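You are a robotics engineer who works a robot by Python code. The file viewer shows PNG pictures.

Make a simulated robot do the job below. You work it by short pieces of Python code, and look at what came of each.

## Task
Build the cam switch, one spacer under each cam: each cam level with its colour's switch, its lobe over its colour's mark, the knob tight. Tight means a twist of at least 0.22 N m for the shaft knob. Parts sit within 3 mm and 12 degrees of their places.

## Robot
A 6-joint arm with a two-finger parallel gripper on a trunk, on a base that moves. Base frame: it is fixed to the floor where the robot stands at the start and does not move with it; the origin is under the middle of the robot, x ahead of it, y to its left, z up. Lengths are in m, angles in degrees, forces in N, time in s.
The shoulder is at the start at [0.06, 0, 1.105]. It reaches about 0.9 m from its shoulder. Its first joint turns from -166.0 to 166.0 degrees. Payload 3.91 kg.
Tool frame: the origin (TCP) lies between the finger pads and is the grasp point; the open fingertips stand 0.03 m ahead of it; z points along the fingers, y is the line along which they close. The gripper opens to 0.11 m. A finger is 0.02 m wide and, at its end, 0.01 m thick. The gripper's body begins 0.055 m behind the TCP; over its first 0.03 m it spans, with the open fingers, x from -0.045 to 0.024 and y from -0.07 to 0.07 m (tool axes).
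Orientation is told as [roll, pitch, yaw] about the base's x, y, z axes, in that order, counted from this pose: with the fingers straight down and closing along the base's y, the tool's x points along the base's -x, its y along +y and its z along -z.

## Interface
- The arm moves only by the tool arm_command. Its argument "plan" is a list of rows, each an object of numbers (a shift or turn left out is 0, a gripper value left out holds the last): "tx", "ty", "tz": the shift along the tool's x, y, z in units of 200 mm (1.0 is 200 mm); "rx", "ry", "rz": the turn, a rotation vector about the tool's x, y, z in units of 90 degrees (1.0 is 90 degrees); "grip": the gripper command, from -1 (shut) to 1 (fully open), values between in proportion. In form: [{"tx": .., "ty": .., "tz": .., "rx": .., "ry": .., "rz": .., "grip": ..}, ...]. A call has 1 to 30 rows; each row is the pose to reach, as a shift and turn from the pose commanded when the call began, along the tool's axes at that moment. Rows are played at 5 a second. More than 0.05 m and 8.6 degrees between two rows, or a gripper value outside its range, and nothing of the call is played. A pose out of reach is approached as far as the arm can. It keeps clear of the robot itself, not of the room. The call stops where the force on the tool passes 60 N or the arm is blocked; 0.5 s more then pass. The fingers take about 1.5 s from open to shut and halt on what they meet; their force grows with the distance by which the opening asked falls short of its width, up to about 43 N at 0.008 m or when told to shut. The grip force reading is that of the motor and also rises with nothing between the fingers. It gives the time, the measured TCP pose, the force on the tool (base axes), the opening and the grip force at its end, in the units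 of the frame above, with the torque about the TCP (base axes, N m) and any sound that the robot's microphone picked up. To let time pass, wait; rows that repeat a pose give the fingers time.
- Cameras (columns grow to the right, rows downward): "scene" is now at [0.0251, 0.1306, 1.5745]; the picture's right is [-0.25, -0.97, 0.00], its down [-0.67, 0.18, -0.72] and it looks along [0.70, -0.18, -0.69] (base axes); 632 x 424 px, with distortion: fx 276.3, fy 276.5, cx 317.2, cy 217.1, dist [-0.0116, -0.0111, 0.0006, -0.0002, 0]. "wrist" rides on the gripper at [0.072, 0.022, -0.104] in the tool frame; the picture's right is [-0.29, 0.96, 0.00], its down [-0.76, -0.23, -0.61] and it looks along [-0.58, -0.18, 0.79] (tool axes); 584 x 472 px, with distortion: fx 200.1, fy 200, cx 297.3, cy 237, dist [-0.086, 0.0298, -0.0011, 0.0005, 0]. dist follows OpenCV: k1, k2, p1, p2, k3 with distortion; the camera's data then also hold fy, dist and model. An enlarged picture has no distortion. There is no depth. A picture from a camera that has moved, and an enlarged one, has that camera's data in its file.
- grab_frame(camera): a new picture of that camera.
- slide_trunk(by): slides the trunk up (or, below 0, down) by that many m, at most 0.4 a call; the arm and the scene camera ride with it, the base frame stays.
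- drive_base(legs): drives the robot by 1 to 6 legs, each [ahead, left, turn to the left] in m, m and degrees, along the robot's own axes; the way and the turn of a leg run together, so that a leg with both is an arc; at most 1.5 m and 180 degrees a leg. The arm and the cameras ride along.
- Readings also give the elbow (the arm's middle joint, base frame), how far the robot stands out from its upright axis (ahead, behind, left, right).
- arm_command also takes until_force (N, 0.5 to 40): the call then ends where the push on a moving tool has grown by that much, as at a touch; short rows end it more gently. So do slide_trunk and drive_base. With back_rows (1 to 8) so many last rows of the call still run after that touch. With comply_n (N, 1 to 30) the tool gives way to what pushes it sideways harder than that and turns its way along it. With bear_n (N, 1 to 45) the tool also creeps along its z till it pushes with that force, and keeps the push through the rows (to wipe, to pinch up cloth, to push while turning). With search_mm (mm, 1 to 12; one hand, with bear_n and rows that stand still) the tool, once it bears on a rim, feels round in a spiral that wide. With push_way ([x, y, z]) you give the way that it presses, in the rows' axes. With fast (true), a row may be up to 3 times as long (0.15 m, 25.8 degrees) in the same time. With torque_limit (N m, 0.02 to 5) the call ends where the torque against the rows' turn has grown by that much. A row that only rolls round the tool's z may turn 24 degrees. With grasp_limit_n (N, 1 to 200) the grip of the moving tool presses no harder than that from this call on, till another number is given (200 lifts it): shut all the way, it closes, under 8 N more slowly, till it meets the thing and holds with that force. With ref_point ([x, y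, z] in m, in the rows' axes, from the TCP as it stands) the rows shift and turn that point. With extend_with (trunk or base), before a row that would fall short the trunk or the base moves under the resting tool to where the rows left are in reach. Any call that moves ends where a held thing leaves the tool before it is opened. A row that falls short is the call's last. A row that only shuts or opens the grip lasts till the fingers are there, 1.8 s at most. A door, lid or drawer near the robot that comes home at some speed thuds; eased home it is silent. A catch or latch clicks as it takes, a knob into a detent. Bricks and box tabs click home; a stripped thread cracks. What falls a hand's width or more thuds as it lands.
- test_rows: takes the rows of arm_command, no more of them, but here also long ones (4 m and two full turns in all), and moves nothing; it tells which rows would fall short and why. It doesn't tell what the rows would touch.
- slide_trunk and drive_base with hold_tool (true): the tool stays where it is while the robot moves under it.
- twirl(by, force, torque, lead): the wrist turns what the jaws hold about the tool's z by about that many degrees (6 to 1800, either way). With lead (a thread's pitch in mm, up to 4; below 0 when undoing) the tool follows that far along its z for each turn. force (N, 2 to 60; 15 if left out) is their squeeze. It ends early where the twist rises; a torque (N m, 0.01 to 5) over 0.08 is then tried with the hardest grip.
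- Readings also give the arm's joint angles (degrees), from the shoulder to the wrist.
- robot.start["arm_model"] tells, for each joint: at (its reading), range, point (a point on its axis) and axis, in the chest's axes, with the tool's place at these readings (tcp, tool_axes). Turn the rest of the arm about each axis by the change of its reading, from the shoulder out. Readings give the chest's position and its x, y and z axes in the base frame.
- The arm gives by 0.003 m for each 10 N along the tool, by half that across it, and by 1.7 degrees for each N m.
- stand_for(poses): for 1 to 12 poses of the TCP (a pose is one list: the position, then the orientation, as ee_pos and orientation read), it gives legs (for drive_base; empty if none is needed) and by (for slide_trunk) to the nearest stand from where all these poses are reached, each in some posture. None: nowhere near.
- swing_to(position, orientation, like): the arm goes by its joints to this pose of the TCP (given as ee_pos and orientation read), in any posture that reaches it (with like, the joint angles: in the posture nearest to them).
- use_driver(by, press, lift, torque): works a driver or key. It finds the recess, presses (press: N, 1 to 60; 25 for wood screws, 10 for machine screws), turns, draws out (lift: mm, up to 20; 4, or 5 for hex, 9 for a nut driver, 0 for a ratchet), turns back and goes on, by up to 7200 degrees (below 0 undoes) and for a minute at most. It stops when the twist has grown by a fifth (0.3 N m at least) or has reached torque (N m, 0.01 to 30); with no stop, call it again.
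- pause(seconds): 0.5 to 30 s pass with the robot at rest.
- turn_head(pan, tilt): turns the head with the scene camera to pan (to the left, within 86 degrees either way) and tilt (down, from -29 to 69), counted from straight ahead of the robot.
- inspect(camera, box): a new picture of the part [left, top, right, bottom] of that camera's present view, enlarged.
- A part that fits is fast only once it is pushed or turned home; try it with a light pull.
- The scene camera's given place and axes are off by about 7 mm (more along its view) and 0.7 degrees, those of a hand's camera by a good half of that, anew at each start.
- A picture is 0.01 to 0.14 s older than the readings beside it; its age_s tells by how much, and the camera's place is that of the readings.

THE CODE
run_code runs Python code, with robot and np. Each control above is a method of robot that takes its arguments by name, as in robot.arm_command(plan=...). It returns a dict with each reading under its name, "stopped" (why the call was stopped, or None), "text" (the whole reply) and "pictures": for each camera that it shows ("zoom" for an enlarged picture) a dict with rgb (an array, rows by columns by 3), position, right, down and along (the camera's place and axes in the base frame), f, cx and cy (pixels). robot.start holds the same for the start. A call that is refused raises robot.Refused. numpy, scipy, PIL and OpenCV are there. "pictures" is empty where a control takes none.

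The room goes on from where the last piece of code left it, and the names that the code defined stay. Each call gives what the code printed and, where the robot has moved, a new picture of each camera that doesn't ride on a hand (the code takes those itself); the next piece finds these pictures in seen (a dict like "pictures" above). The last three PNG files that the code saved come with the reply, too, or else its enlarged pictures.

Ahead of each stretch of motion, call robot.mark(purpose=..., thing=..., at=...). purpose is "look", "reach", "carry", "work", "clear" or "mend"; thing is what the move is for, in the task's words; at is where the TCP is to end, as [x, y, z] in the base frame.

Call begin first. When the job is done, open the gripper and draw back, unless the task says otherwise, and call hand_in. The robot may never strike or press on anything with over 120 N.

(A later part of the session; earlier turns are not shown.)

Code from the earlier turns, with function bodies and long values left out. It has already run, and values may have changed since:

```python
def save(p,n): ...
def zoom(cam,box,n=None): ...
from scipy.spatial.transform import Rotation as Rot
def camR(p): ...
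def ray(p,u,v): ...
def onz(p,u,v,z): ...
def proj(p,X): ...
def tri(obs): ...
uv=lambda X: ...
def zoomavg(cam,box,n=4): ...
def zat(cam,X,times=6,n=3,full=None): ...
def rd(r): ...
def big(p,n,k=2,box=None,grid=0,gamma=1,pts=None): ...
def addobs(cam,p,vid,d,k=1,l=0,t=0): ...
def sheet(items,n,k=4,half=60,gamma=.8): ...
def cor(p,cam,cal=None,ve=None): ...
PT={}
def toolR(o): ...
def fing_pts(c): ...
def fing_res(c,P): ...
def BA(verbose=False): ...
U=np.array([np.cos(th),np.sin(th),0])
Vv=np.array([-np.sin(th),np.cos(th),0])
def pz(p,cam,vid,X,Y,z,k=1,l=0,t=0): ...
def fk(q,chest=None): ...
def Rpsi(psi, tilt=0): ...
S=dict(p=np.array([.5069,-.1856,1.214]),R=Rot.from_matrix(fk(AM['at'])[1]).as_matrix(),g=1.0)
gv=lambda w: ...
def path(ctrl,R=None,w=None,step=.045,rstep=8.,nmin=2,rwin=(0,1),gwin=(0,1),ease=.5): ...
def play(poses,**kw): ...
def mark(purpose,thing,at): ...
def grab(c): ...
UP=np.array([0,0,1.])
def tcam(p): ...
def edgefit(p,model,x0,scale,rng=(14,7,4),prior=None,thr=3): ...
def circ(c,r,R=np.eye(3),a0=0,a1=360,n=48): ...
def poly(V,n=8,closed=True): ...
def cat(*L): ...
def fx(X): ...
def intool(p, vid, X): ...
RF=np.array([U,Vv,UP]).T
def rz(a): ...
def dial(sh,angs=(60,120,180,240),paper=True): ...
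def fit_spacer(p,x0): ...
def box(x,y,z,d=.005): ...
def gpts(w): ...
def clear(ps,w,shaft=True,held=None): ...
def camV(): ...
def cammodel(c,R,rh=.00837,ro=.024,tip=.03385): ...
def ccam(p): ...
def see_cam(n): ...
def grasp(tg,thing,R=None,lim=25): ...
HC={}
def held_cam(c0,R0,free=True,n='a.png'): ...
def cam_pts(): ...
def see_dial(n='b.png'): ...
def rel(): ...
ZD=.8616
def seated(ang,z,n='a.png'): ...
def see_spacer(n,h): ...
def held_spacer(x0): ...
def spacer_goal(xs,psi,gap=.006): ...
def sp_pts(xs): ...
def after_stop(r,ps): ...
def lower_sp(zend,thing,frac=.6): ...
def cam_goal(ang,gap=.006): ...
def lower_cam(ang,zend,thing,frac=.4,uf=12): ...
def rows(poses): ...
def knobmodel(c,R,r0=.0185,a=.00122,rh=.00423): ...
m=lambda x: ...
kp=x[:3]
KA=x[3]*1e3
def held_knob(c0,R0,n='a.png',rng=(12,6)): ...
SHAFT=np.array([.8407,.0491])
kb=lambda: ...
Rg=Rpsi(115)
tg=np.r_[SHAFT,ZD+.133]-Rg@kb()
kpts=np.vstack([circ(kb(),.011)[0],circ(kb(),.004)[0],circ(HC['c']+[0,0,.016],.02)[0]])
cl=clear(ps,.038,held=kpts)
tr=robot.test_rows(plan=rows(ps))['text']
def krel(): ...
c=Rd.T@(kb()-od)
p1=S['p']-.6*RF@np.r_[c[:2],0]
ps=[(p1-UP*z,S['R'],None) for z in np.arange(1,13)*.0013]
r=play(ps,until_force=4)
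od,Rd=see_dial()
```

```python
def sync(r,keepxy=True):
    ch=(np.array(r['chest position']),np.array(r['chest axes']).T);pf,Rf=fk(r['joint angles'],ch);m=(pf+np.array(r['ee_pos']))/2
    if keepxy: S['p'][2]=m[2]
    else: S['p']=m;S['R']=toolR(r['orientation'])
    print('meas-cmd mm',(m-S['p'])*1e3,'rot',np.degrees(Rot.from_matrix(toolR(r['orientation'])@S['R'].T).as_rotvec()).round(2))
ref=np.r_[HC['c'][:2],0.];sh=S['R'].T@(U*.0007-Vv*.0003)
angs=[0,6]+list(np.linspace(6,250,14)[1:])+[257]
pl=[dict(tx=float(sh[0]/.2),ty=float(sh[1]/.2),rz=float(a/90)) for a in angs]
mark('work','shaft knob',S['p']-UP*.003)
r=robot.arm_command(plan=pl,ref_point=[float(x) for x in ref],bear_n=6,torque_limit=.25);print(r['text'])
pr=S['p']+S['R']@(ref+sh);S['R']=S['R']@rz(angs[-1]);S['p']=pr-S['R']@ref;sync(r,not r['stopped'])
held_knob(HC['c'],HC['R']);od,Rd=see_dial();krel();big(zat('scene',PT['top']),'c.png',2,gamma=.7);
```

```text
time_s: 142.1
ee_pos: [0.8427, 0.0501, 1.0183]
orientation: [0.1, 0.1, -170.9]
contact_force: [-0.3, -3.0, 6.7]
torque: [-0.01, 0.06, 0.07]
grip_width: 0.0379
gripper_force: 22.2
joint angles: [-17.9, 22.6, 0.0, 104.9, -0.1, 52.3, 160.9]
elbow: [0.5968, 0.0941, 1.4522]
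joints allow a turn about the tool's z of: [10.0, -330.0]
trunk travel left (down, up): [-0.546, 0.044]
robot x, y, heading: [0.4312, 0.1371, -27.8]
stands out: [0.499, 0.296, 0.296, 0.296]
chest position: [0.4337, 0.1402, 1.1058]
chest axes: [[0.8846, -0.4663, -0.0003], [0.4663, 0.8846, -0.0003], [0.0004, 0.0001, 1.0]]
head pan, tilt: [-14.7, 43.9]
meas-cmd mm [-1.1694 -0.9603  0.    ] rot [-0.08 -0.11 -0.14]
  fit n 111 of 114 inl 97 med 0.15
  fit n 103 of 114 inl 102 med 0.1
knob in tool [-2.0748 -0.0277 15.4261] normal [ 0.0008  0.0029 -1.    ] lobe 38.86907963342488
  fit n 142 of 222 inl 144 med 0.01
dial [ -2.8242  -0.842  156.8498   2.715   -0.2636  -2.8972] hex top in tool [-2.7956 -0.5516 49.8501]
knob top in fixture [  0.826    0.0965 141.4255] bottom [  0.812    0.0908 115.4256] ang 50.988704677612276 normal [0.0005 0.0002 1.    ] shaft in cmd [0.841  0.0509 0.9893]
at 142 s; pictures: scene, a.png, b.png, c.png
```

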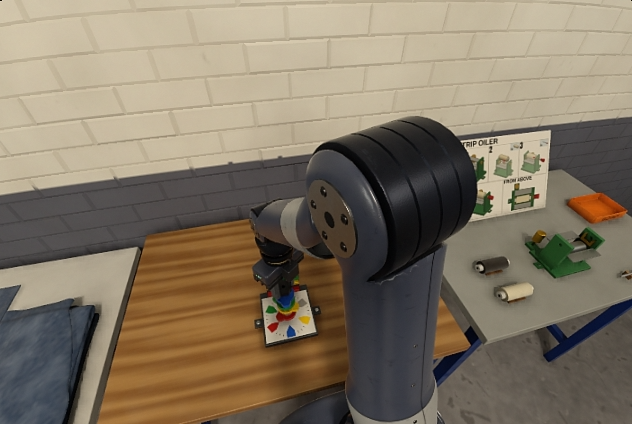

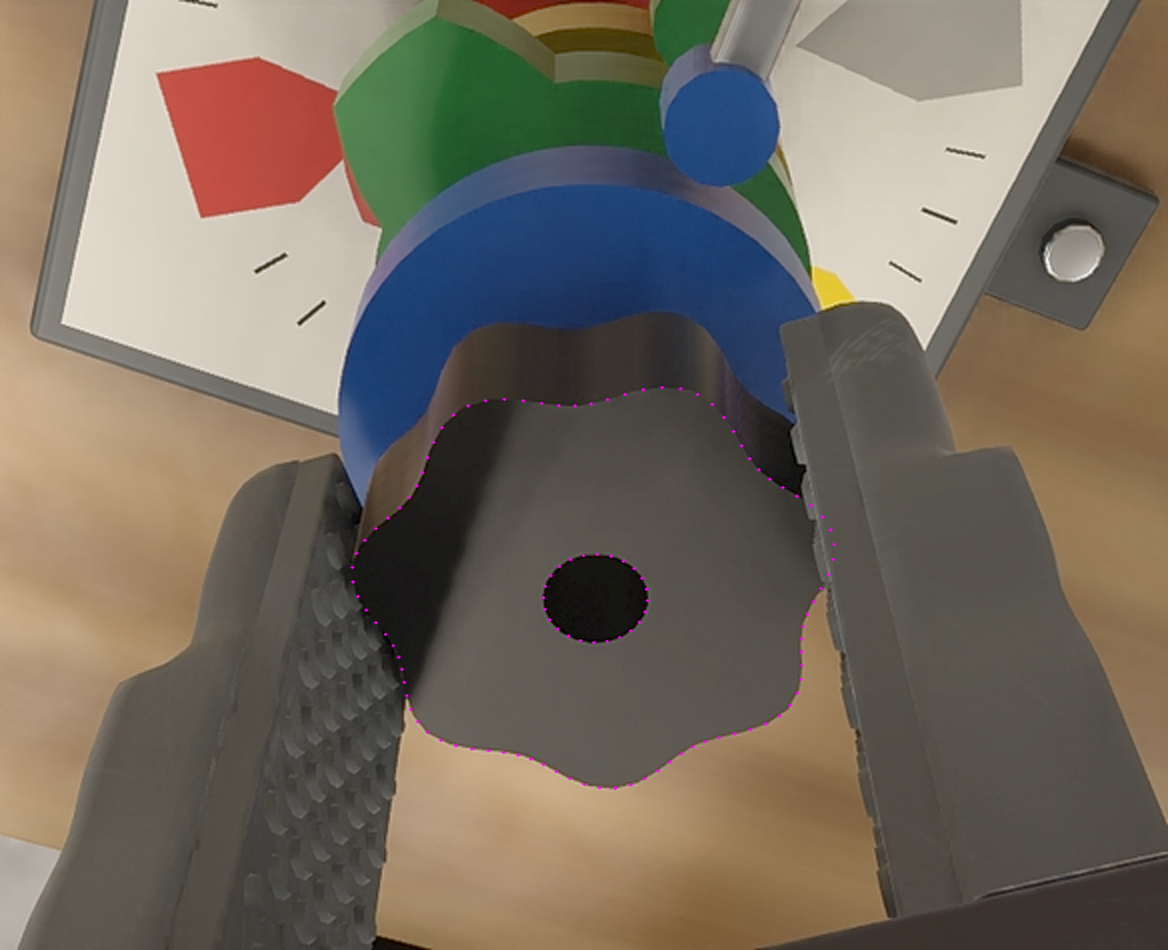

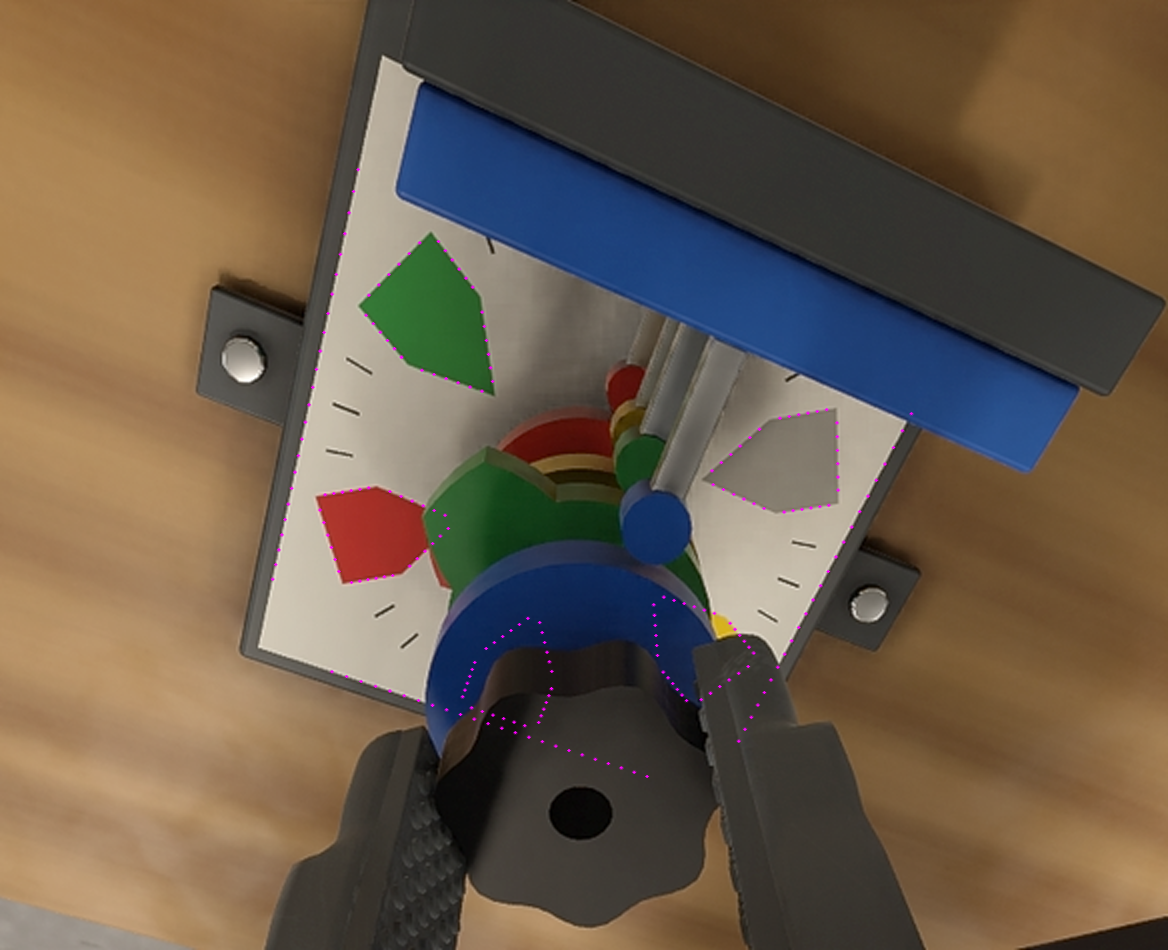

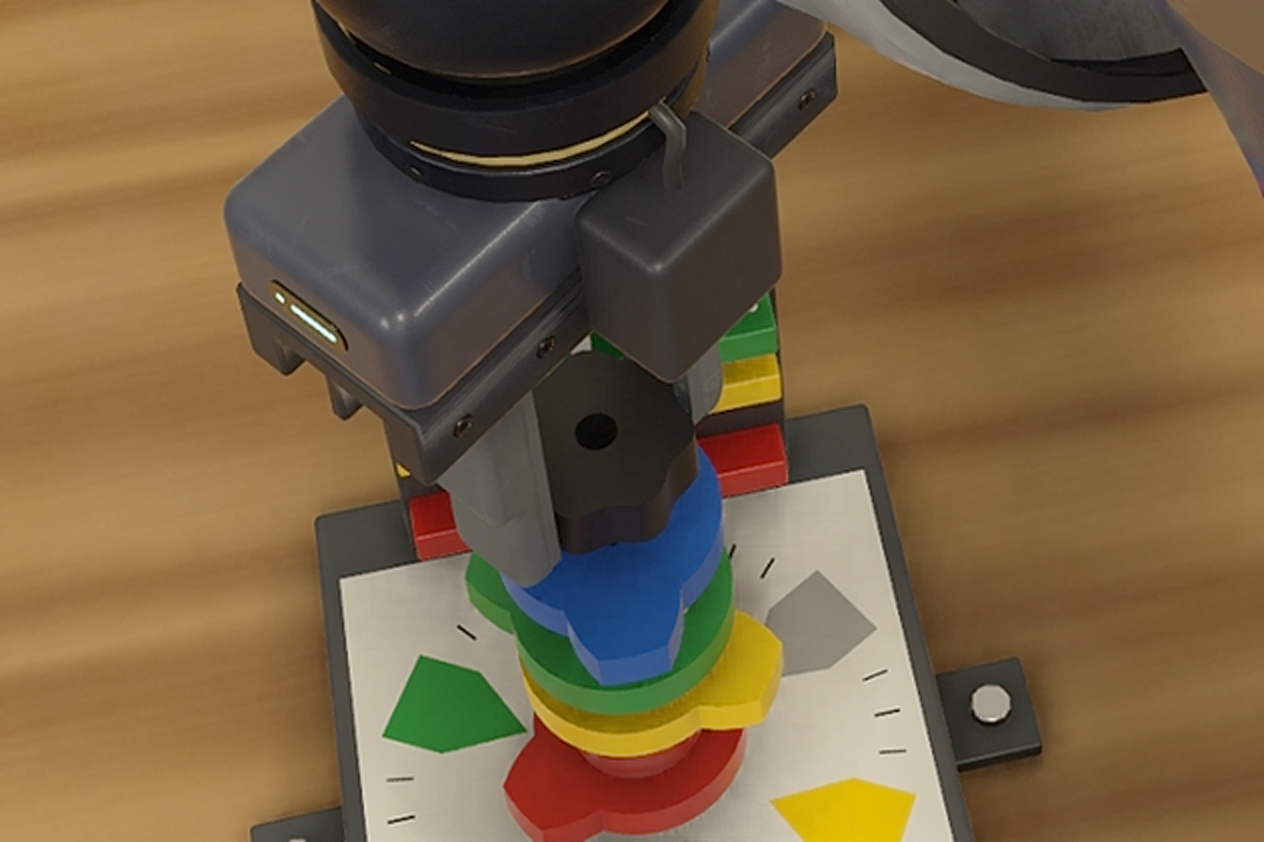

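```python
SHAFT=np.array([.8412,.0497])
def kstate(): return Rd.T@(HC['c']-od),Rd.T@HC['R']
def see_knob(Mk,zk):
    global od,Rd
    od,Rd=see_dial();held_knob(od+Rd@[0,0,zk],Rd@Mk,rng=(16,8));krel()
def windback(deg,up=.0015):
    t=S['R'].T@np.r_[SHAFT-S['p'][:2],up];d=dict(tx=float(t[0]/.2),ty=float(t[1]/.2),tz=float(t[2]/.2))
    n=int(np.ceil((deg-18)/23.5));A=[8]+list(np.linspace(8,deg-10,n+1)[1:])+[deg]
    pl=[dict(grip=gv(.05))]+[dict(**d,rz=float(-a/90)) for a in A]
    mark('work','shaft knob',S['p']+S['R']@t)
    r=robot.arm_command(plan=pl);rd(r);assert not r['stopped']
    S['p']=S['p']+S['R']@t;S['R']=S['R']@rz(-deg);sync(r);return r
def stroke(deg,grip=12,rate=22,tl=.15,bear=4):
    n=int(np.ceil((deg-18)/rate));A=[9]+list(np.linspace(9,deg-9,n+1)[1:])+[deg]
    pl=[dict(grip=-1.)]+[dict(rz=float(a/90)) for a in A]
    mark('work','shaft knob',S['p']-UP*.001)
    r=robot.arm_command(plan=pl,bear_n=bear,torque_limit=tl,grasp_limit_n=grip);print(r['text'])
    if r['stopped']:
        M=S['R'].T@toolR(r['orientation']);deg=np.degrees(np.arctan2(M[1,0],M[0,0]))%360
    S['R']=S['R']@rz(deg);sync(r);print('turned',deg);return r,deg
ck,Mk=kstate()
r=windback(308.6);see_knob(Mk,ck[2]);ck,Mk=kstate()
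assert np.hypot(*HC['c'][:2])<.0022
r,dg=stroke(308.6);see_knob(rz(-dg)@Mk,ck[2]-.001)
```

```text
{'stopped': None, 'time_s': 146.8, 'ee_pos': [0.84, 0.0485, 1.0191], 'orientation': [0.2, -0.1, 138.2], 'contact_force': [0.5, 0.0, 0.3], 'torque': [0.02, 0.0, 0.01], 'grip_width': 0.0497, 'gripper_force': 0.0, 'joint angles': [-17.8, 22.4, 0.0, 105.3, -0.1, 52.4, -148.0]}
meas-cmd mm [-1.3674 -0.5043  0.    ] rot [-0.08  0.21  0.36]
  fit n 138 of 222 inl 141 med 0.02
dial [  0.6006  -0.7587 156.4568   1.8679   0.1643   0.4372] hex top in tool [ 0.583  -0.5588 49.457 ]
  fit n 114 of 114 inl 108 med 0.19
  fit n 111 of 114 inl 113 med 0.16
knob in tool [ 1.0348  0.1988 15.1418] normal [-0.0002  0.0045 -1.    ] lobe 38.182106643847
knob top in fixture [  0.2847  -0.7805 141.3165] bottom [  0.301   -0.7139 115.3166] ang 50.521365082319676 normal [-0.0006 -0.0026  1.    ] shaft in cmd [0.842  0.0497 0.9898]
time_s: 152.1
ee_pos: [0.8394, 0.0494, 1.017]
orientation: [-0.1, 0.2, -170.7]
contact_force: [0.4, -1.5, 3.7]
torque: [0.04, 0.03, 0.03]
grip_width: 0.0379
gripper_force: 10.3
joint angles: [-17.5, 22.5, 0.0, 105.6, 0.2, 51.8, 160.4]
elbow: [0.5944, 0.0886, 1.4547]
joints allow a turn about the tool's z of: [10.0, -330.0]
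trunk travel left (down, up): [-0.545, 0.045]
robot x, y, heading: [0.4312, 0.1371, -27.8]
stands out: [0.497, 0.296, 0.296, 0.296]
chest position: [0.4341, 0.1404, 1.1058]
chest axes: [[0.8846, -0.4663, -0.0005], [0.4663, 0.8846, -0.0006], [0.0008, 0.0003, 1.0]]
head pan, tilt: [-14.7, 43.9]
meas-cmd mm [-1.854  -0.5873  0.    ] rot [ 0.13 -0.18  0.06]
turned 308.6
  fit n 141 of 222 inl 142 med 0.01
dial [ -0.7066  -0.3162 154.8427   0.572   -0.3371  -0.9621] hex top in tool [-0.6705 -0.255  47.8428]
  fit n 111 of 114 inl 98 med 0.18
  fit n 107 of 114 inl 105 med 0.05
knob in tool [ 0.3119 -0.0354 14.4549] normal [-0.      0.0017 -1.    ] lobe 38.60122816640742
knob top in fixture [  0.8891   0.4391 140.3883] bottom [  0.8777   0.4684 114.3883] ang 50.8318131424482 normal [ 0.0004 -0.0011  1.    ] shaft in cmd [0.8405 0.0498 0.9894]
at 152 s; pictures: scene, b.png, a.png
```

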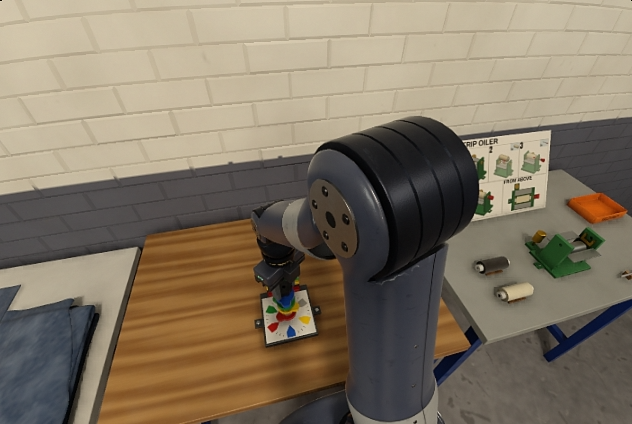

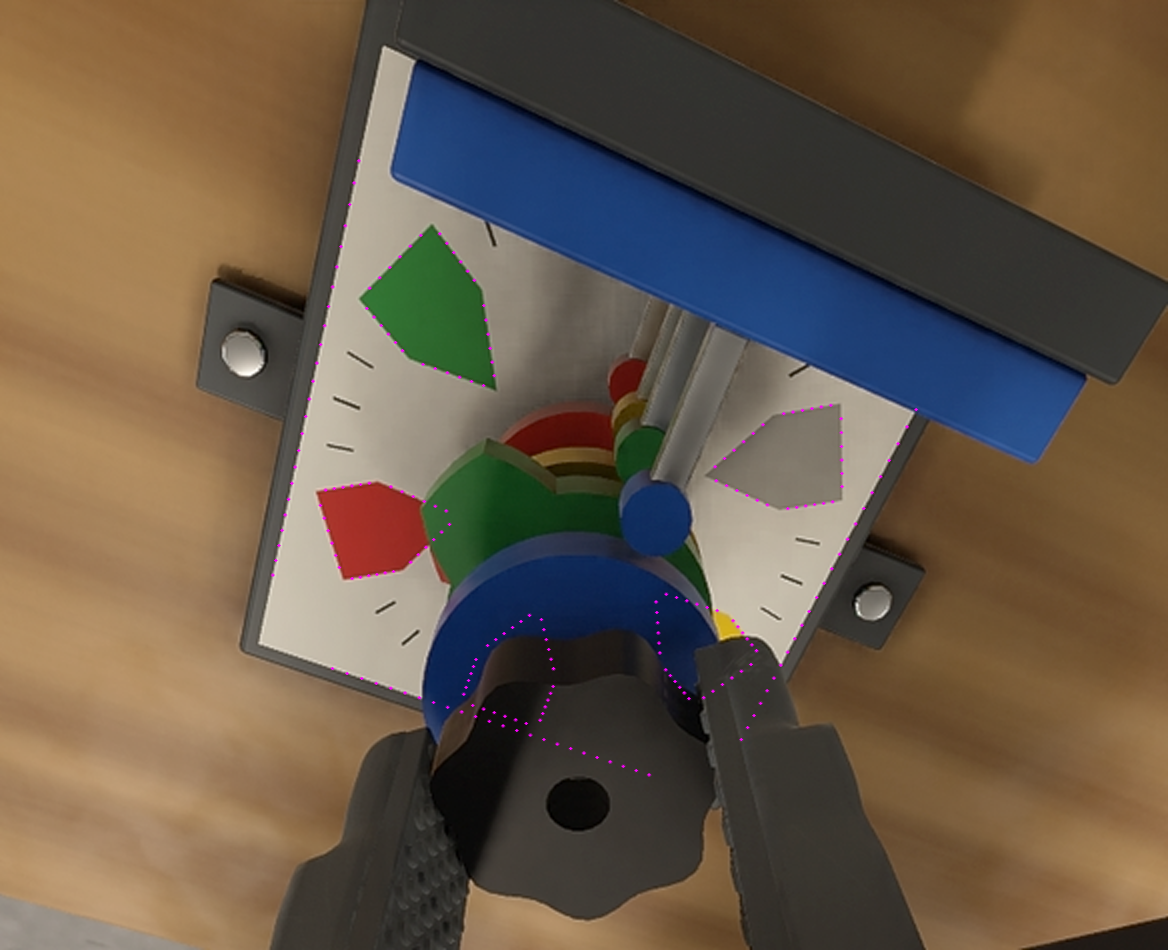

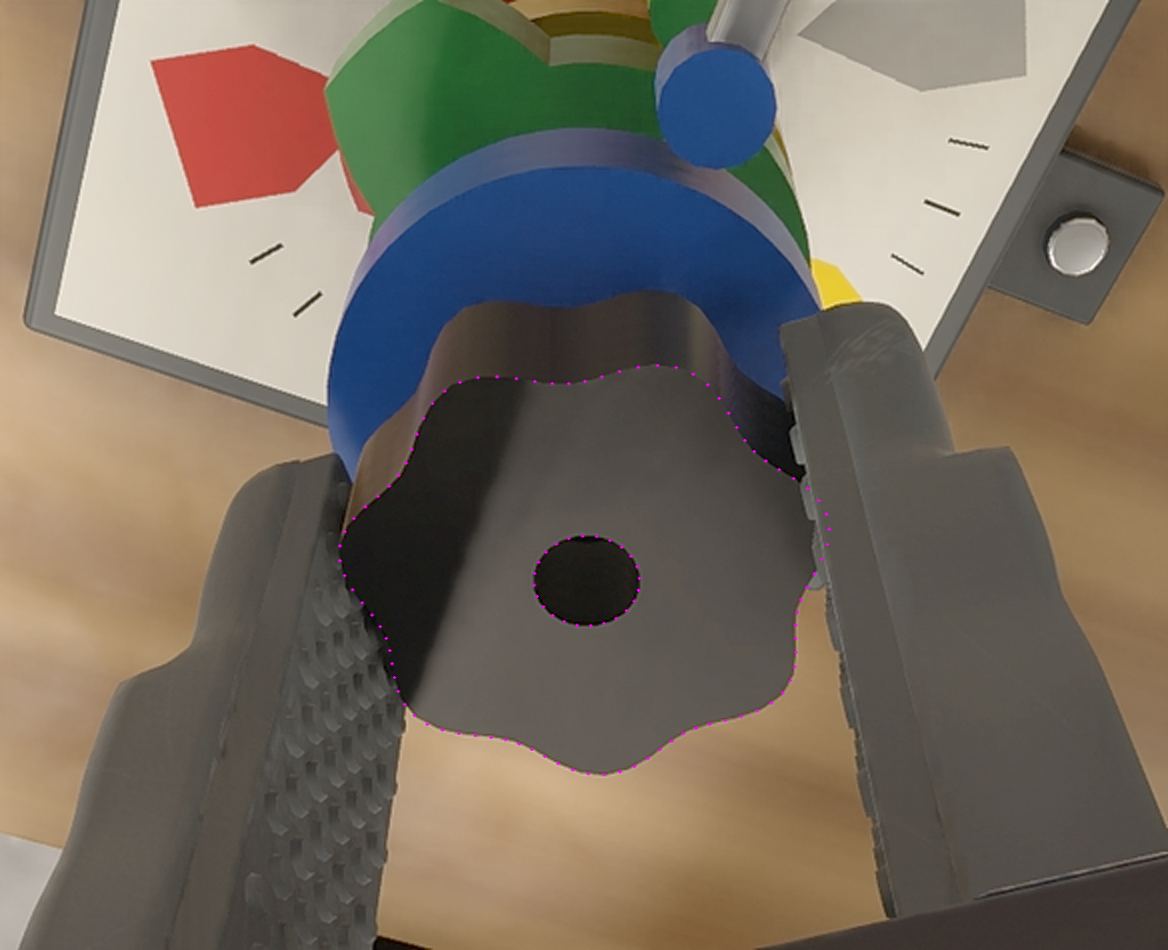

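```python
for i in range(2):
    ck,Mk=kstate()
    r=windback(308.6,up=.0017)
    r,dg=stroke(308.6);see_knob(rz(-dg)@Mk,ck[2]-.001)
    if r['stopped'] or abs(r['torque'][2])>.12: break
```

```text
{'stopped': None, 'time_s': 156.6, 'ee_pos': [0.8396, 0.0494, 1.0166], 'orientation': [0.2, -0.2, 137.8], 'contact_force': [0.1, 0.0, 0.5], 'torque': [0.01, -0.02, -0.01], 'grip_width': 0.05, 'gripper_force': 0.0, 'joint angles': [-17.6, 22.8, 0.0, 105.3, 0.0, 52.2, -147.9]}
meas-cmd mm [-1.6021 -0.5396  0.    ] rot [-0.01  0.28 -0.04]
time_s: 161.8
ee_pos: [0.8395, 0.0494, 1.0157]
orientation: [-0.2, 0.2, -171.0]
contact_force: [0.3, 0.9, 4.1]
torque: [0.0, -0.03, 0.02]
grip_width: 0.0378
gripper_force: 7.5
joint angles: [-17.5, 22.8, 0.0, 105.5, 0.3, 51.6, 160.4]
elbow: [0.601, 0.0917, 1.4548]
joints allow a turn about the tool's z of: [10.0, -330.0]
trunk travel left (down, up): [-0.545, 0.045]
robot x, y, heading: [0.4312, 0.1371, -27.8]
stands out: [0.498, 0.296, 0.296, 0.296]
chest position: [0.4339, 0.1406, 1.1058]
chest axes: [[0.8846, -0.4663, -0.0003], [0.4663, 0.8846, -0.0007], [0.0006, 0.0005, 1.0]]
head pan, tilt: [-14.7, 43.9]
meas-cmd mm [-1.3728 -0.4497  0.    ] rot [ 0.23 -0.17 -0.24]
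turned 308.6
  fit n 141 of 222 inl 144 med 0.01
dial [ -1.1677  -0.1185 153.4824   0.0992  -0.4907  -3.8469] hex top in tool [-1.1152 -0.108  46.4824]
  fit n 112 of 114 inl 100 med 0.17
  fit n 104 of 114 inl 105 med 0.06
knob in tool [-0.181  -0.0781 14.2436] normal [ 0.0016 -0.0002 -1.    ] lobe 38.42877218411485
knob top in fixture [  0.7422   0.5414 139.2393] bottom [  0.7237   0.5174 113.2393] ang 50.49404888174979 normal [0.0007 0.0009 1.    ] shaft in cmd [0.8401 0.0496 0.9894]
{'stopped': None, 'time_s': 166.0, 'ee_pos': [0.8422, 0.05, 1.0163], 'orientation': [0.2, -0.2, 137.9], 'contact_force': [-0.6, -0.5, 0.3], 'torque': [0.02, -0.01, 0.01], 'grip_width': 0.0499, 'gripper_force': 0.1, 'joint angles': [-17.7, 23.0, 0.0, 105.1, 0.0, 52.2, -148.0]}
meas-cmd mm [ 0.3946 -0.0381  0.    ] rot [-0.01  0.28  0.06]
time_s: 171.3
ee_pos: [0.8402, 0.0491, 1.0153]
orientation: [0.0, -0.2, -170.8]
contact_force: [-2.9, -1.7, 3.6]
torque: [0.04, 0.02, -0.01]
grip_width: 0.0383
gripper_force: 11.0
joint angles: [-17.7, 23.0, 0.0, 105.3, -0.1, 51.8, 160.7]
elbow: [0.6013, 0.0902, 1.4536]
joints allow a turn about the tool's z of: [10.0, -330.0]
trunk travel left (down, up): [-0.545, 0.045]
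robot x, y, heading: [0.4312, 0.1371, -27.8]
stands out: [0.498, 0.296, 0.296, 0.296]
chest position: [0.4336, 0.1404, 1.1058]
chest axes: [[0.8846, -0.4663, -0.0002], [0.4663, 0.8846, -0.0004], [0.0004, 0.0003, 1.0]]
head pan, tilt: [-14.7, 43.9]
meas-cmd mm [-0.9094 -0.6696  0.    ] rot [-0.03  0.2  -0.04]
turned 308.6
  fit n 139 of 222 inl 141 med 0.01
dial [ -0.2161  -0.4472 152.7754   0.6356   0.1485  -4.236 ] hex top in tool [-0.2319 -0.3791 45.7754]
  fit n 112 of 114 inl 101 med 0.17
  fit n 108 of 114 inl 107 med 0.04
knob in tool [-0.0404 -0.0578 14.5799] normal [-0.0024  0.0013 -1.    ] lobe 39.65841240781428
knob top in fixture [  0.3395  -0.1183 138.1956] bottom [  0.3745  -0.0697 112.1957] ang 0.27283933203062816 normal [-0.0013 -0.0019  1.    ] shaft in cmd [0.8409 0.05   0.9898]
at 171 s; pictures: scene, b.png, a.png
```

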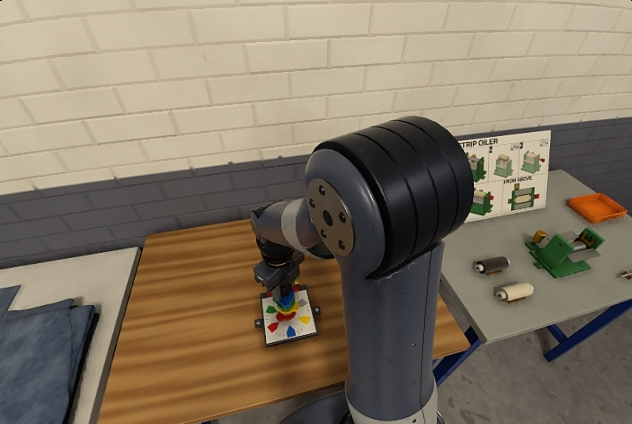

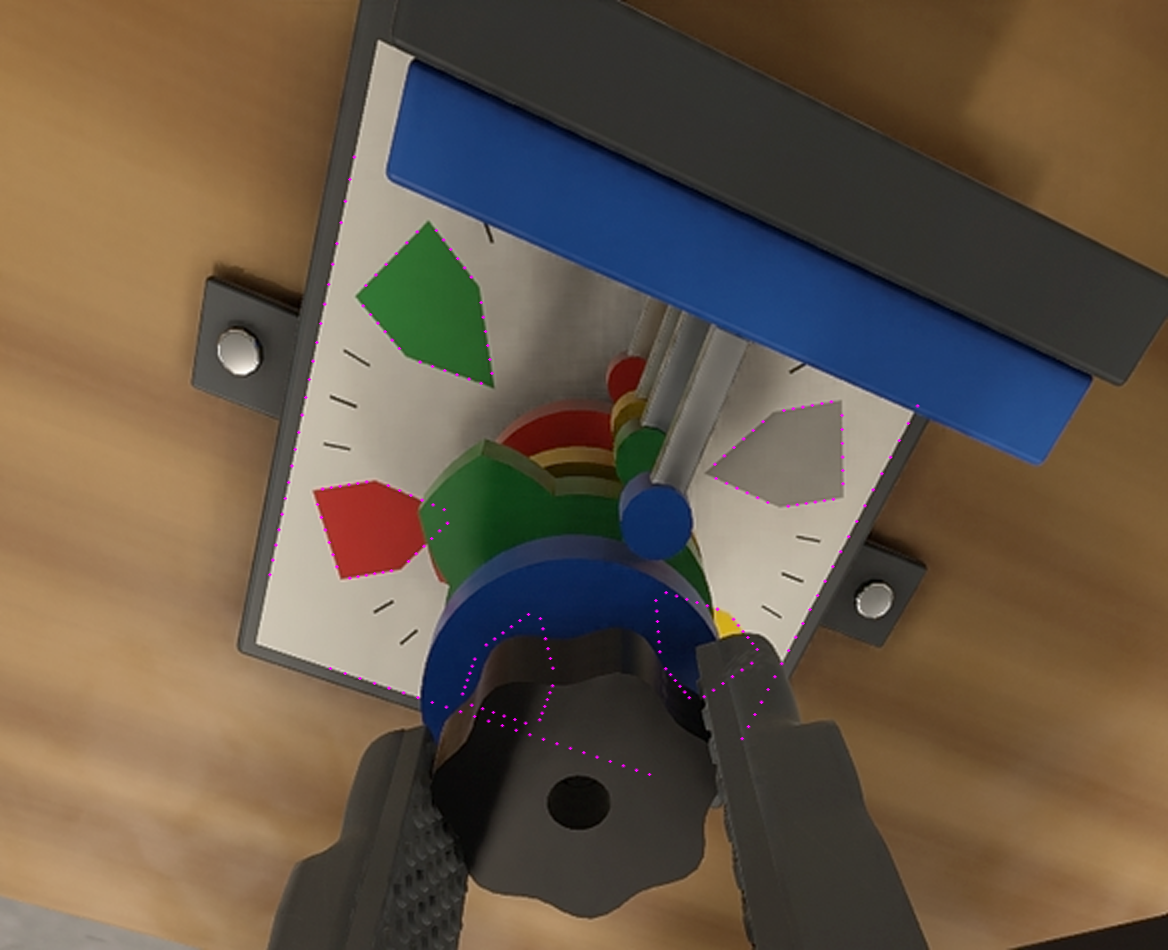

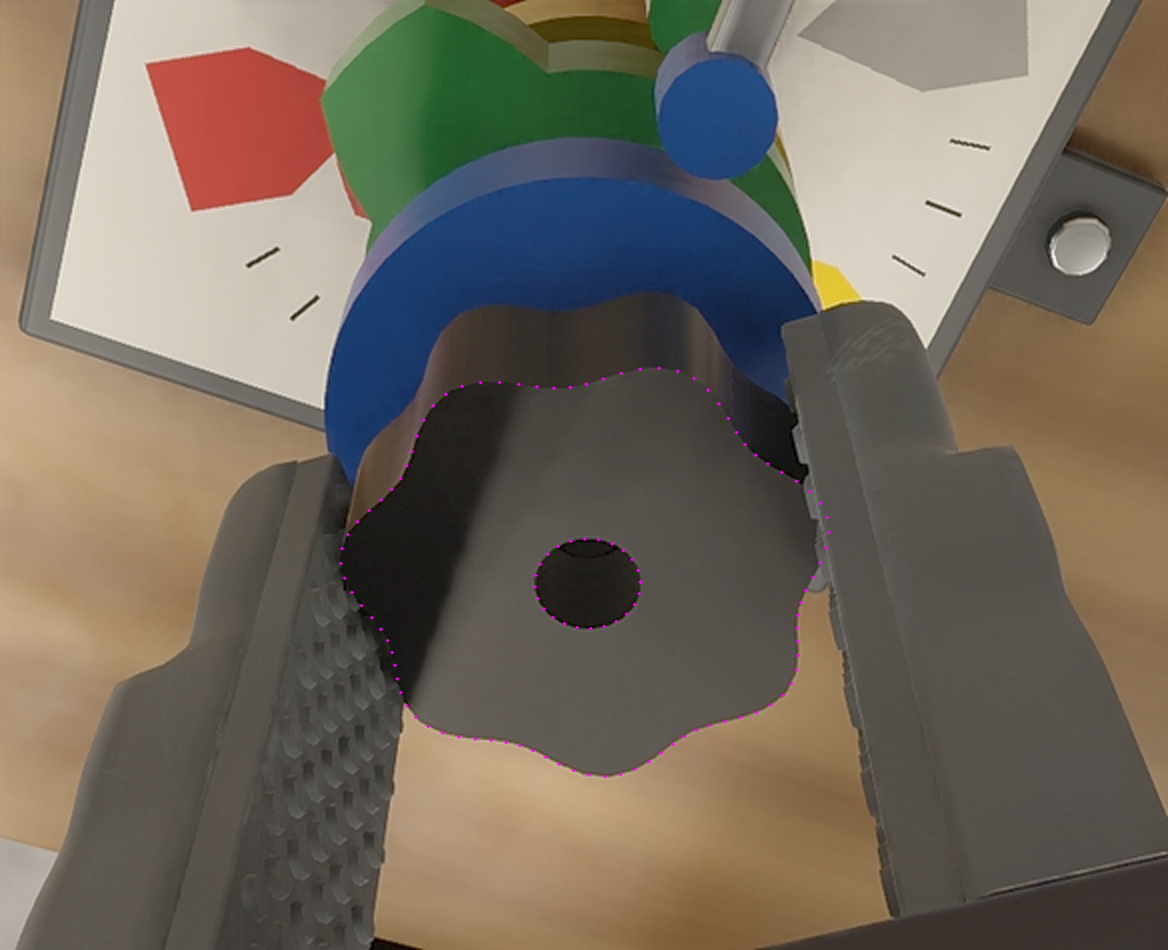

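```python
ck,Mk=kstate();SHAFT=np.array([.8409,.0497])
r=windback(308.6,up=.0015)
r,dg=stroke(308.6,rate=12);see_knob(rz(-dg)@Mk,ck[2]-.00125*dg/360)
```

```text
{'stopped': None, 'time_s': 175.9, 'ee_pos': [0.8413, 0.0502, 1.014], 'orientation': [0.0, -0.2, 137.9], 'contact_force': [-0.5, -0.1, 0.1], 'torque': [-0.03, 0.04, 0.01], 'grip_width': 0.05, 'gripper_force': 0.2, 'joint angles': [-17.7, 23.1, 0.0, 105.3, 0.0, 51.8, -148.0]}
meas-cmd mm [0.0754 0.0836 0.    ] rot [0.13 0.15 0.06]
time_s: 183.3
ee_pos: [0.839, 0.049, 1.0144]
orientation: [-0.1, -0.3, -170.5]
contact_force: [-3.9, -3.7, 4.3]
torque: [0.03, 0.02, 0.04]
grip_width: 0.0366
gripper_force: 11.5
joint angles: [-17.7, 23.2, 0.0, 105.4, 0.0, 51.6, 160.4]
elbow: [0.6017, 0.0913, 1.4508]
joints allow a turn about the tool's z of: [10.0, -330.0]
trunk travel left (down, up): [-0.545, 0.045]
robot x, y, heading: [0.4312, 0.1371, -27.8]
stands out: [0.498, 0.296, 0.296, 0.296]
chest position: [0.4335, 0.1402, 1.1058]
chest axes: [[0.8846, -0.4663, -0.0002], [0.4663, 0.8846, -0.0002], [0.0002, 0.0001, 1.0]]
head pan, tilt: [-14.7, 43.9]
meas-cmd mm [-1.4059 -0.6402  0.    ] rot [0.05 0.31 0.26]
turned 308.6
  fit n 141 of 222 inl 143 med 0.01
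dial [  0.2168  -0.257  151.1853  -0.0142   0.2009   2.8682] hex top in tool [ 0.1953 -0.2586 44.1853]
  fit n 110 of 114 inl 100 med 0.15
  fit n 105 of 114 inl 105 med 0.06
knob in tool [ 0.2546 -0.038  13.9545] normal [-0.0054 -0.0001 -1.    ] lobe 37.481848042770736
knob top in fixture [  0.1879  -0.1334 137.2308] bottom [  0.296   -0.0501 111.2311] ang 49.931925271094926 normal [-0.0042 -0.0032  1.    ] shaft in cmd [0.841  0.05   0.9901]
at 183 s; pictures: scene, b.png, a.png
```

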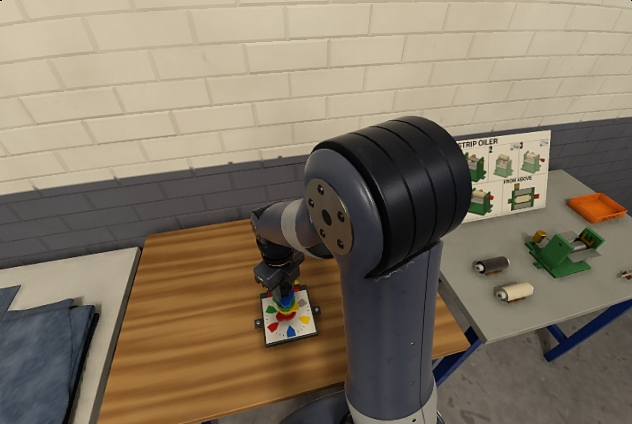

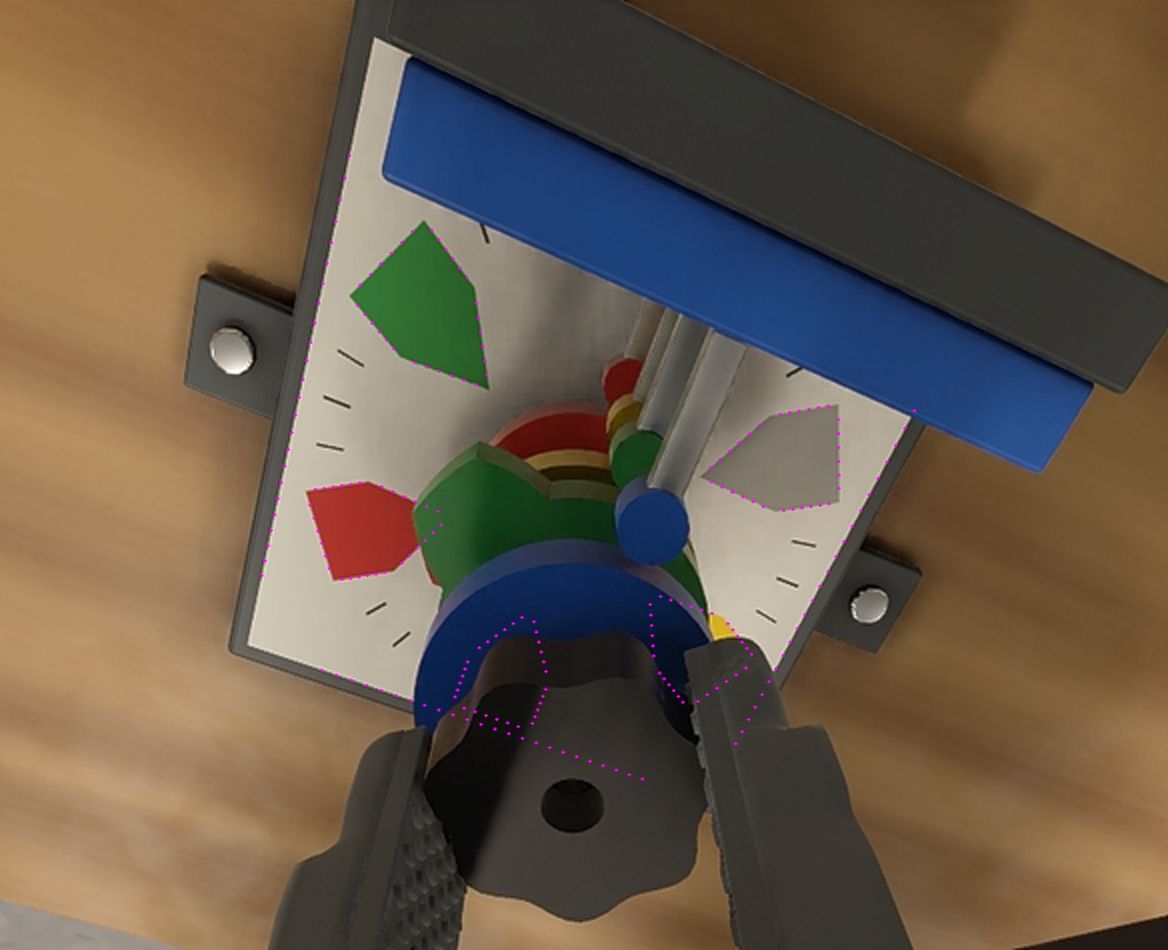

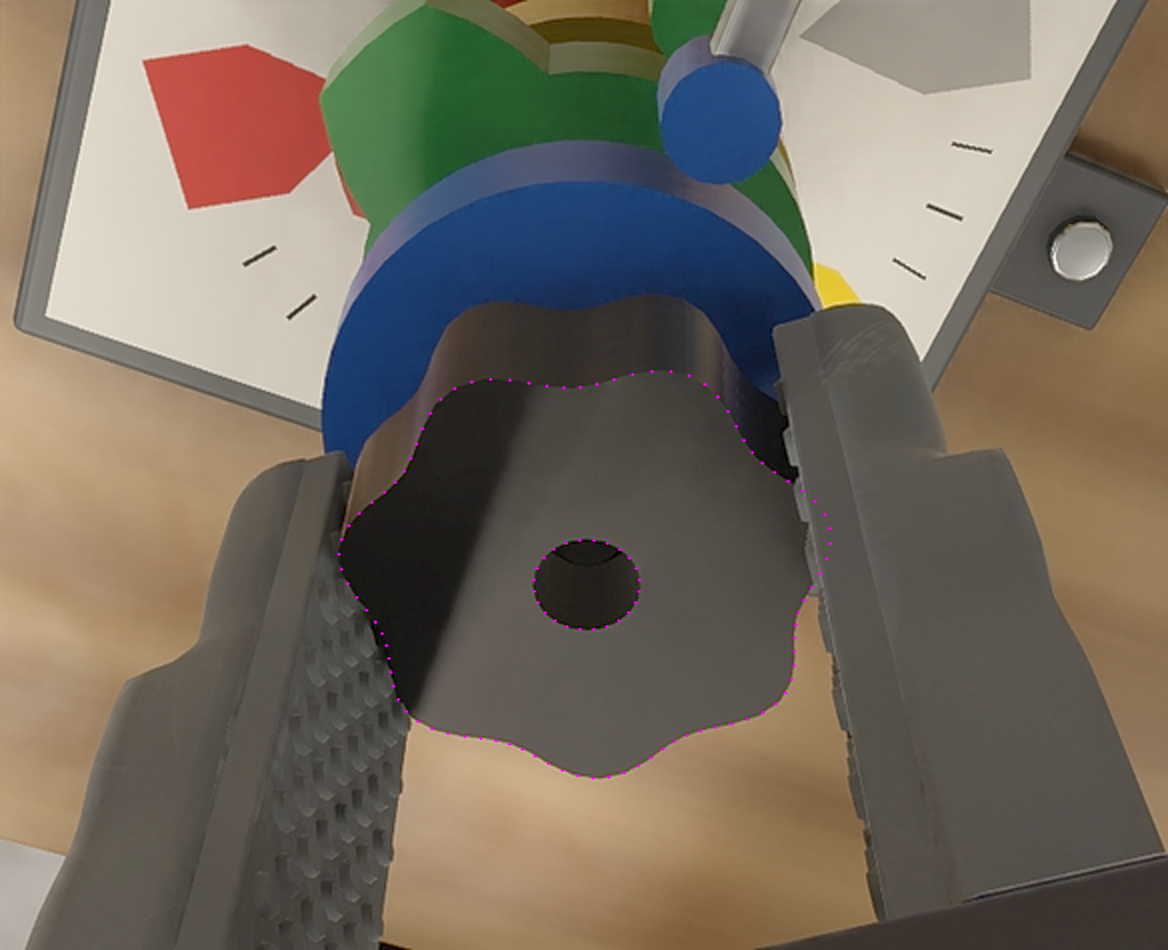

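```python
ck,Mk=kstate();SHAFT=np.array([.8404,.0492])
r=windback(257.1,up=.0015)
r,dg=stroke(200,grip=14,rate=7);see_knob(rz(-dg)@Mk,ck[2]-.00125*dg/360)
```

```text
{'stopped': None, 'time_s': 187.6, 'ee_pos': [0.8401, 0.0493, 1.0126], 'orientation': [0.3, 0.1, 86.2], 'contact_force': [-0.6, 0.3, 0.2], 'torque': [0.06, 0.01, 0.02], 'grip_width': 0.0497, 'gripper_force': 0.3, 'joint angles': [-17.8, 23.1, 0.0, 105.4, -0.1, 51.7, -96.2]}
meas-cmd mm [-0.1887  0.3414  0.    ] rot [-0.08  0.31 -0.14]
time_s: 193.4
ee_pos: [0.8398, 0.048, 1.0135]
orientation: [-0.3, 0.0, -32.1]
contact_force: [-2.5, -1.0, 1.0]
torque: [0.06, 0.07, -0.06]
grip_width: 0.0369
gripper_force: 10.7
joint angles: [-17.8, 23.2, 0.0, 105.5, -0.3, 51.3, 22.3]
elbow: [0.5972, 0.0928, 1.4516]
joints allow a turn about the tool's z of: [150.0, -190.0]
trunk travel left (down, up): [-0.545, 0.045]
robot x, y, heading: [0.4312, 0.1371, -27.8]
stands out: [0.457, 0.296, 0.296, 0.296]
chest position: [0.4339, 0.1404, 1.1057]
chest axes: [[0.8847, -0.4663, -0.0004], [0.4663, 0.8847, -0.0005], [0.0006, 0.0003, 1.0]]
head pan, tilt: [-14.7, 43.9]
stopped in row 20: the torque grew by the amount asked; the commanded pose is now the measured one
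meas-cmd mm [-0.1573 -0.6772  0.    ] rot [-0.25  0.16  0.  ]
turned 118.44102910922679
  fit n 200 of 222 inl 203 med 0.01
dial [ -0.2175   0.16   150.4779  -2.4545  -0.2737  -2.7292] hex top in tool [-0.1885 -0.1027 43.4783]
  fit n 110 of 114 inl 89 med 0.26
  fit n 102 of 114 inl 101 med 0.24
knob in tool [ 0.3811 -0.124  13.6165] normal [ 0.003  -0.0073 -1.    ] lobe 42.29583343693935
knob top in fixture [ -0.5573   0.0862 136.8619] bottom [ -0.4776   0.2085 110.8623] ang 38.79869013924264 normal [-0.0031 -0.0047  1.    ] shaft in cmd [0.8405 0.049  0.99  ]
at 193 s; pictures: scene, b.png, a.png
```

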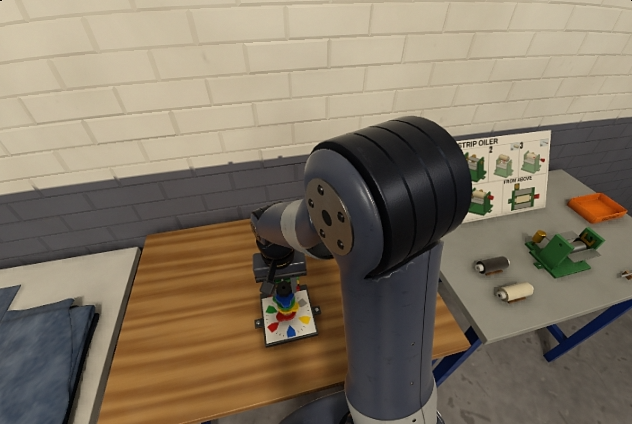

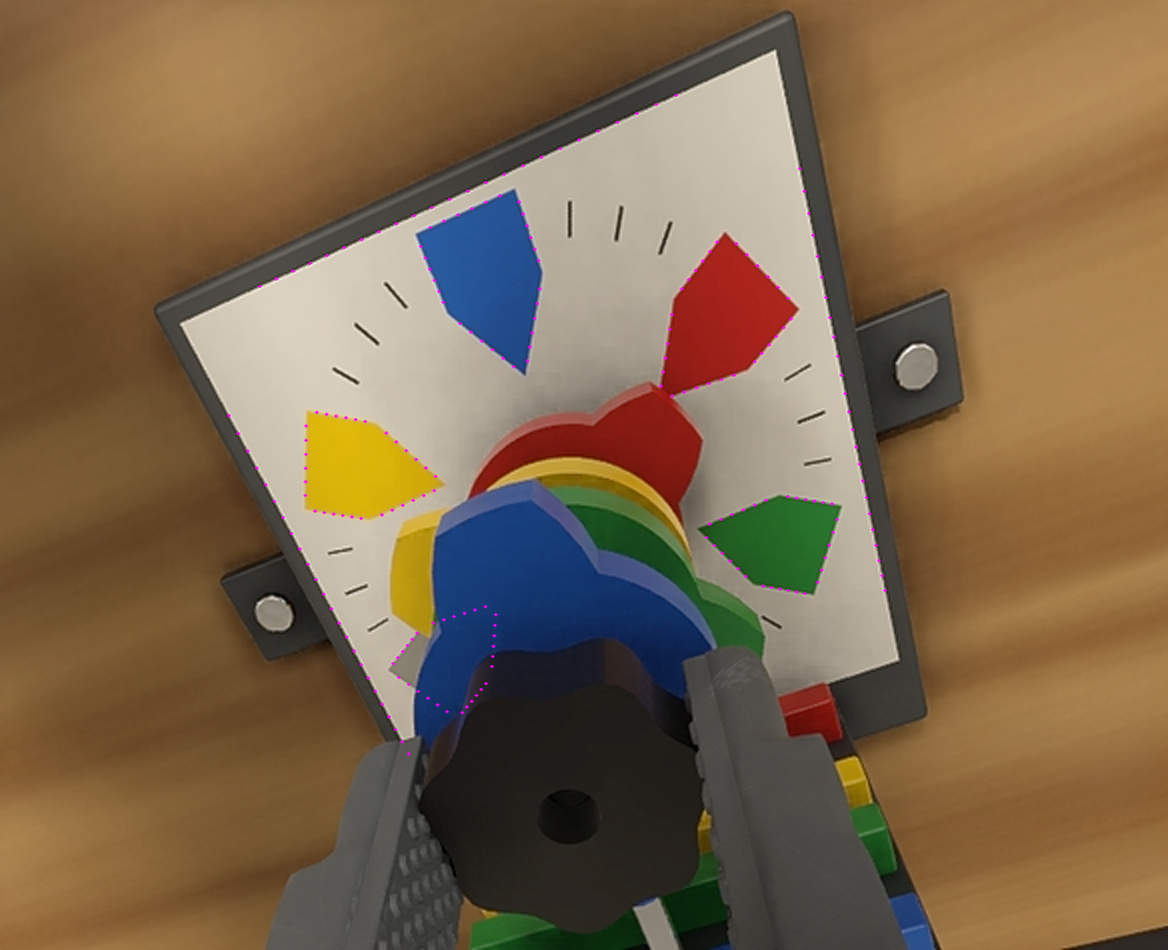

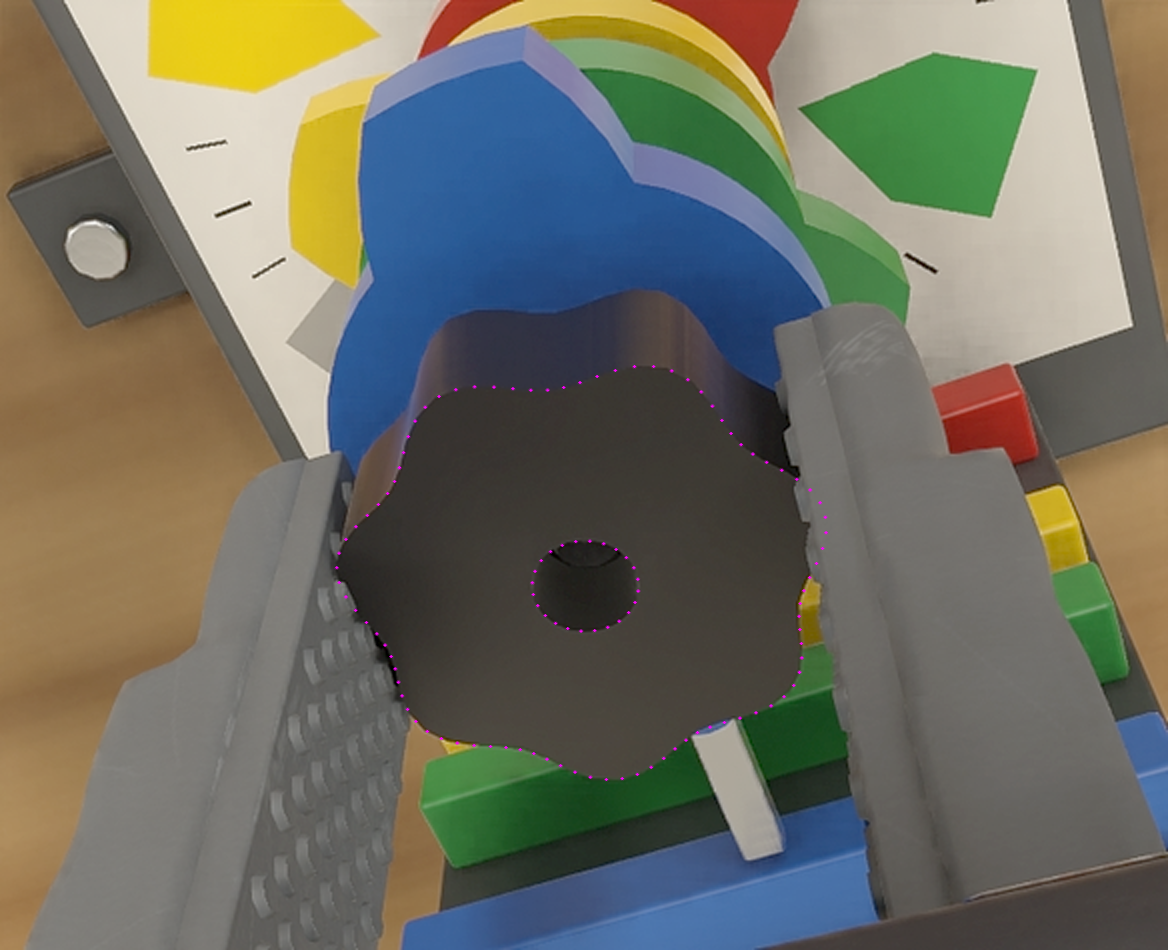

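```python
S['R']=toolR(r['orientation']);ck,Mk=kstate()
mark('work','shaft knob',S['p'])
pl=[dict(grip=-1.)]+[dict(rz=float(a/90)) for a in np.arange(1,7)*1.0]
r=robot.arm_command(plan=pl,torque_limit=.42,grasp_limit_n=35);print(r['text'])
S['R']=toolR(r['orientation']);see_knob(rz(-3)@Mk,ck[2])
```

```text
time_s: 194.4
ee_pos: [0.8398, 0.048, 1.0134]
orientation: [-0.4, 0.0, -32.4]
contact_force: [-3.5, -2.3, 0.7]
torque: [0.23, -0.38, -0.1]
grip_width: 0.0361
gripper_force: 31.8
joint angles: [-17.8, 23.3, 0.0, 105.5, -0.4, 51.4, 22.6]
elbow: [0.6001, 0.0931, 1.4518]
joints allow a turn about the tool's z of: [150.0, -190.0]
trunk travel left (down, up): [-0.545, 0.045]
robot x, y, heading: [0.4312, 0.1371, -27.8]
stands out: [0.457, 0.296, 0.296, 0.296]
chest position: [0.4337, 0.1403, 1.1058]
chest axes: [[0.8846, -0.4663, -0.0003], [0.4663, 0.8846, -0.0004], [0.0004, 0.0003, 1.0]]
head pan, tilt: [-14.7, 43.9]
stopped in row 4: the torque grew by the amount asked; the commanded pose is now the measured one
  fit n 200 of 222 inl 202 med 0.01
dial [ -0.2167   0.2932 150.4446   0.9795  -0.4018  -1.6717] hex top in tool [-0.1748 -0.349  43.4466]
  fit n 112 of 114 inl 89 med 0.28
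  fit n 106 of 114 inl 97 med 0.22
knob in tool [ 0.5036 -0.1057 13.5091] normal [ 0.0019 -0.0043 -1.    ] lobe 42.601693005112
knob top in fixture [ -0.6377   0.4656 136.9358] bottom [ -0.6016   0.4182 110.9358] ang 38.864993931429055 normal [-0.0014  0.0018  1.    ] shaft in cmd [0.8402 0.0486 0.99  ]
at 194 s; pictures: scene, b.png, a.png
```

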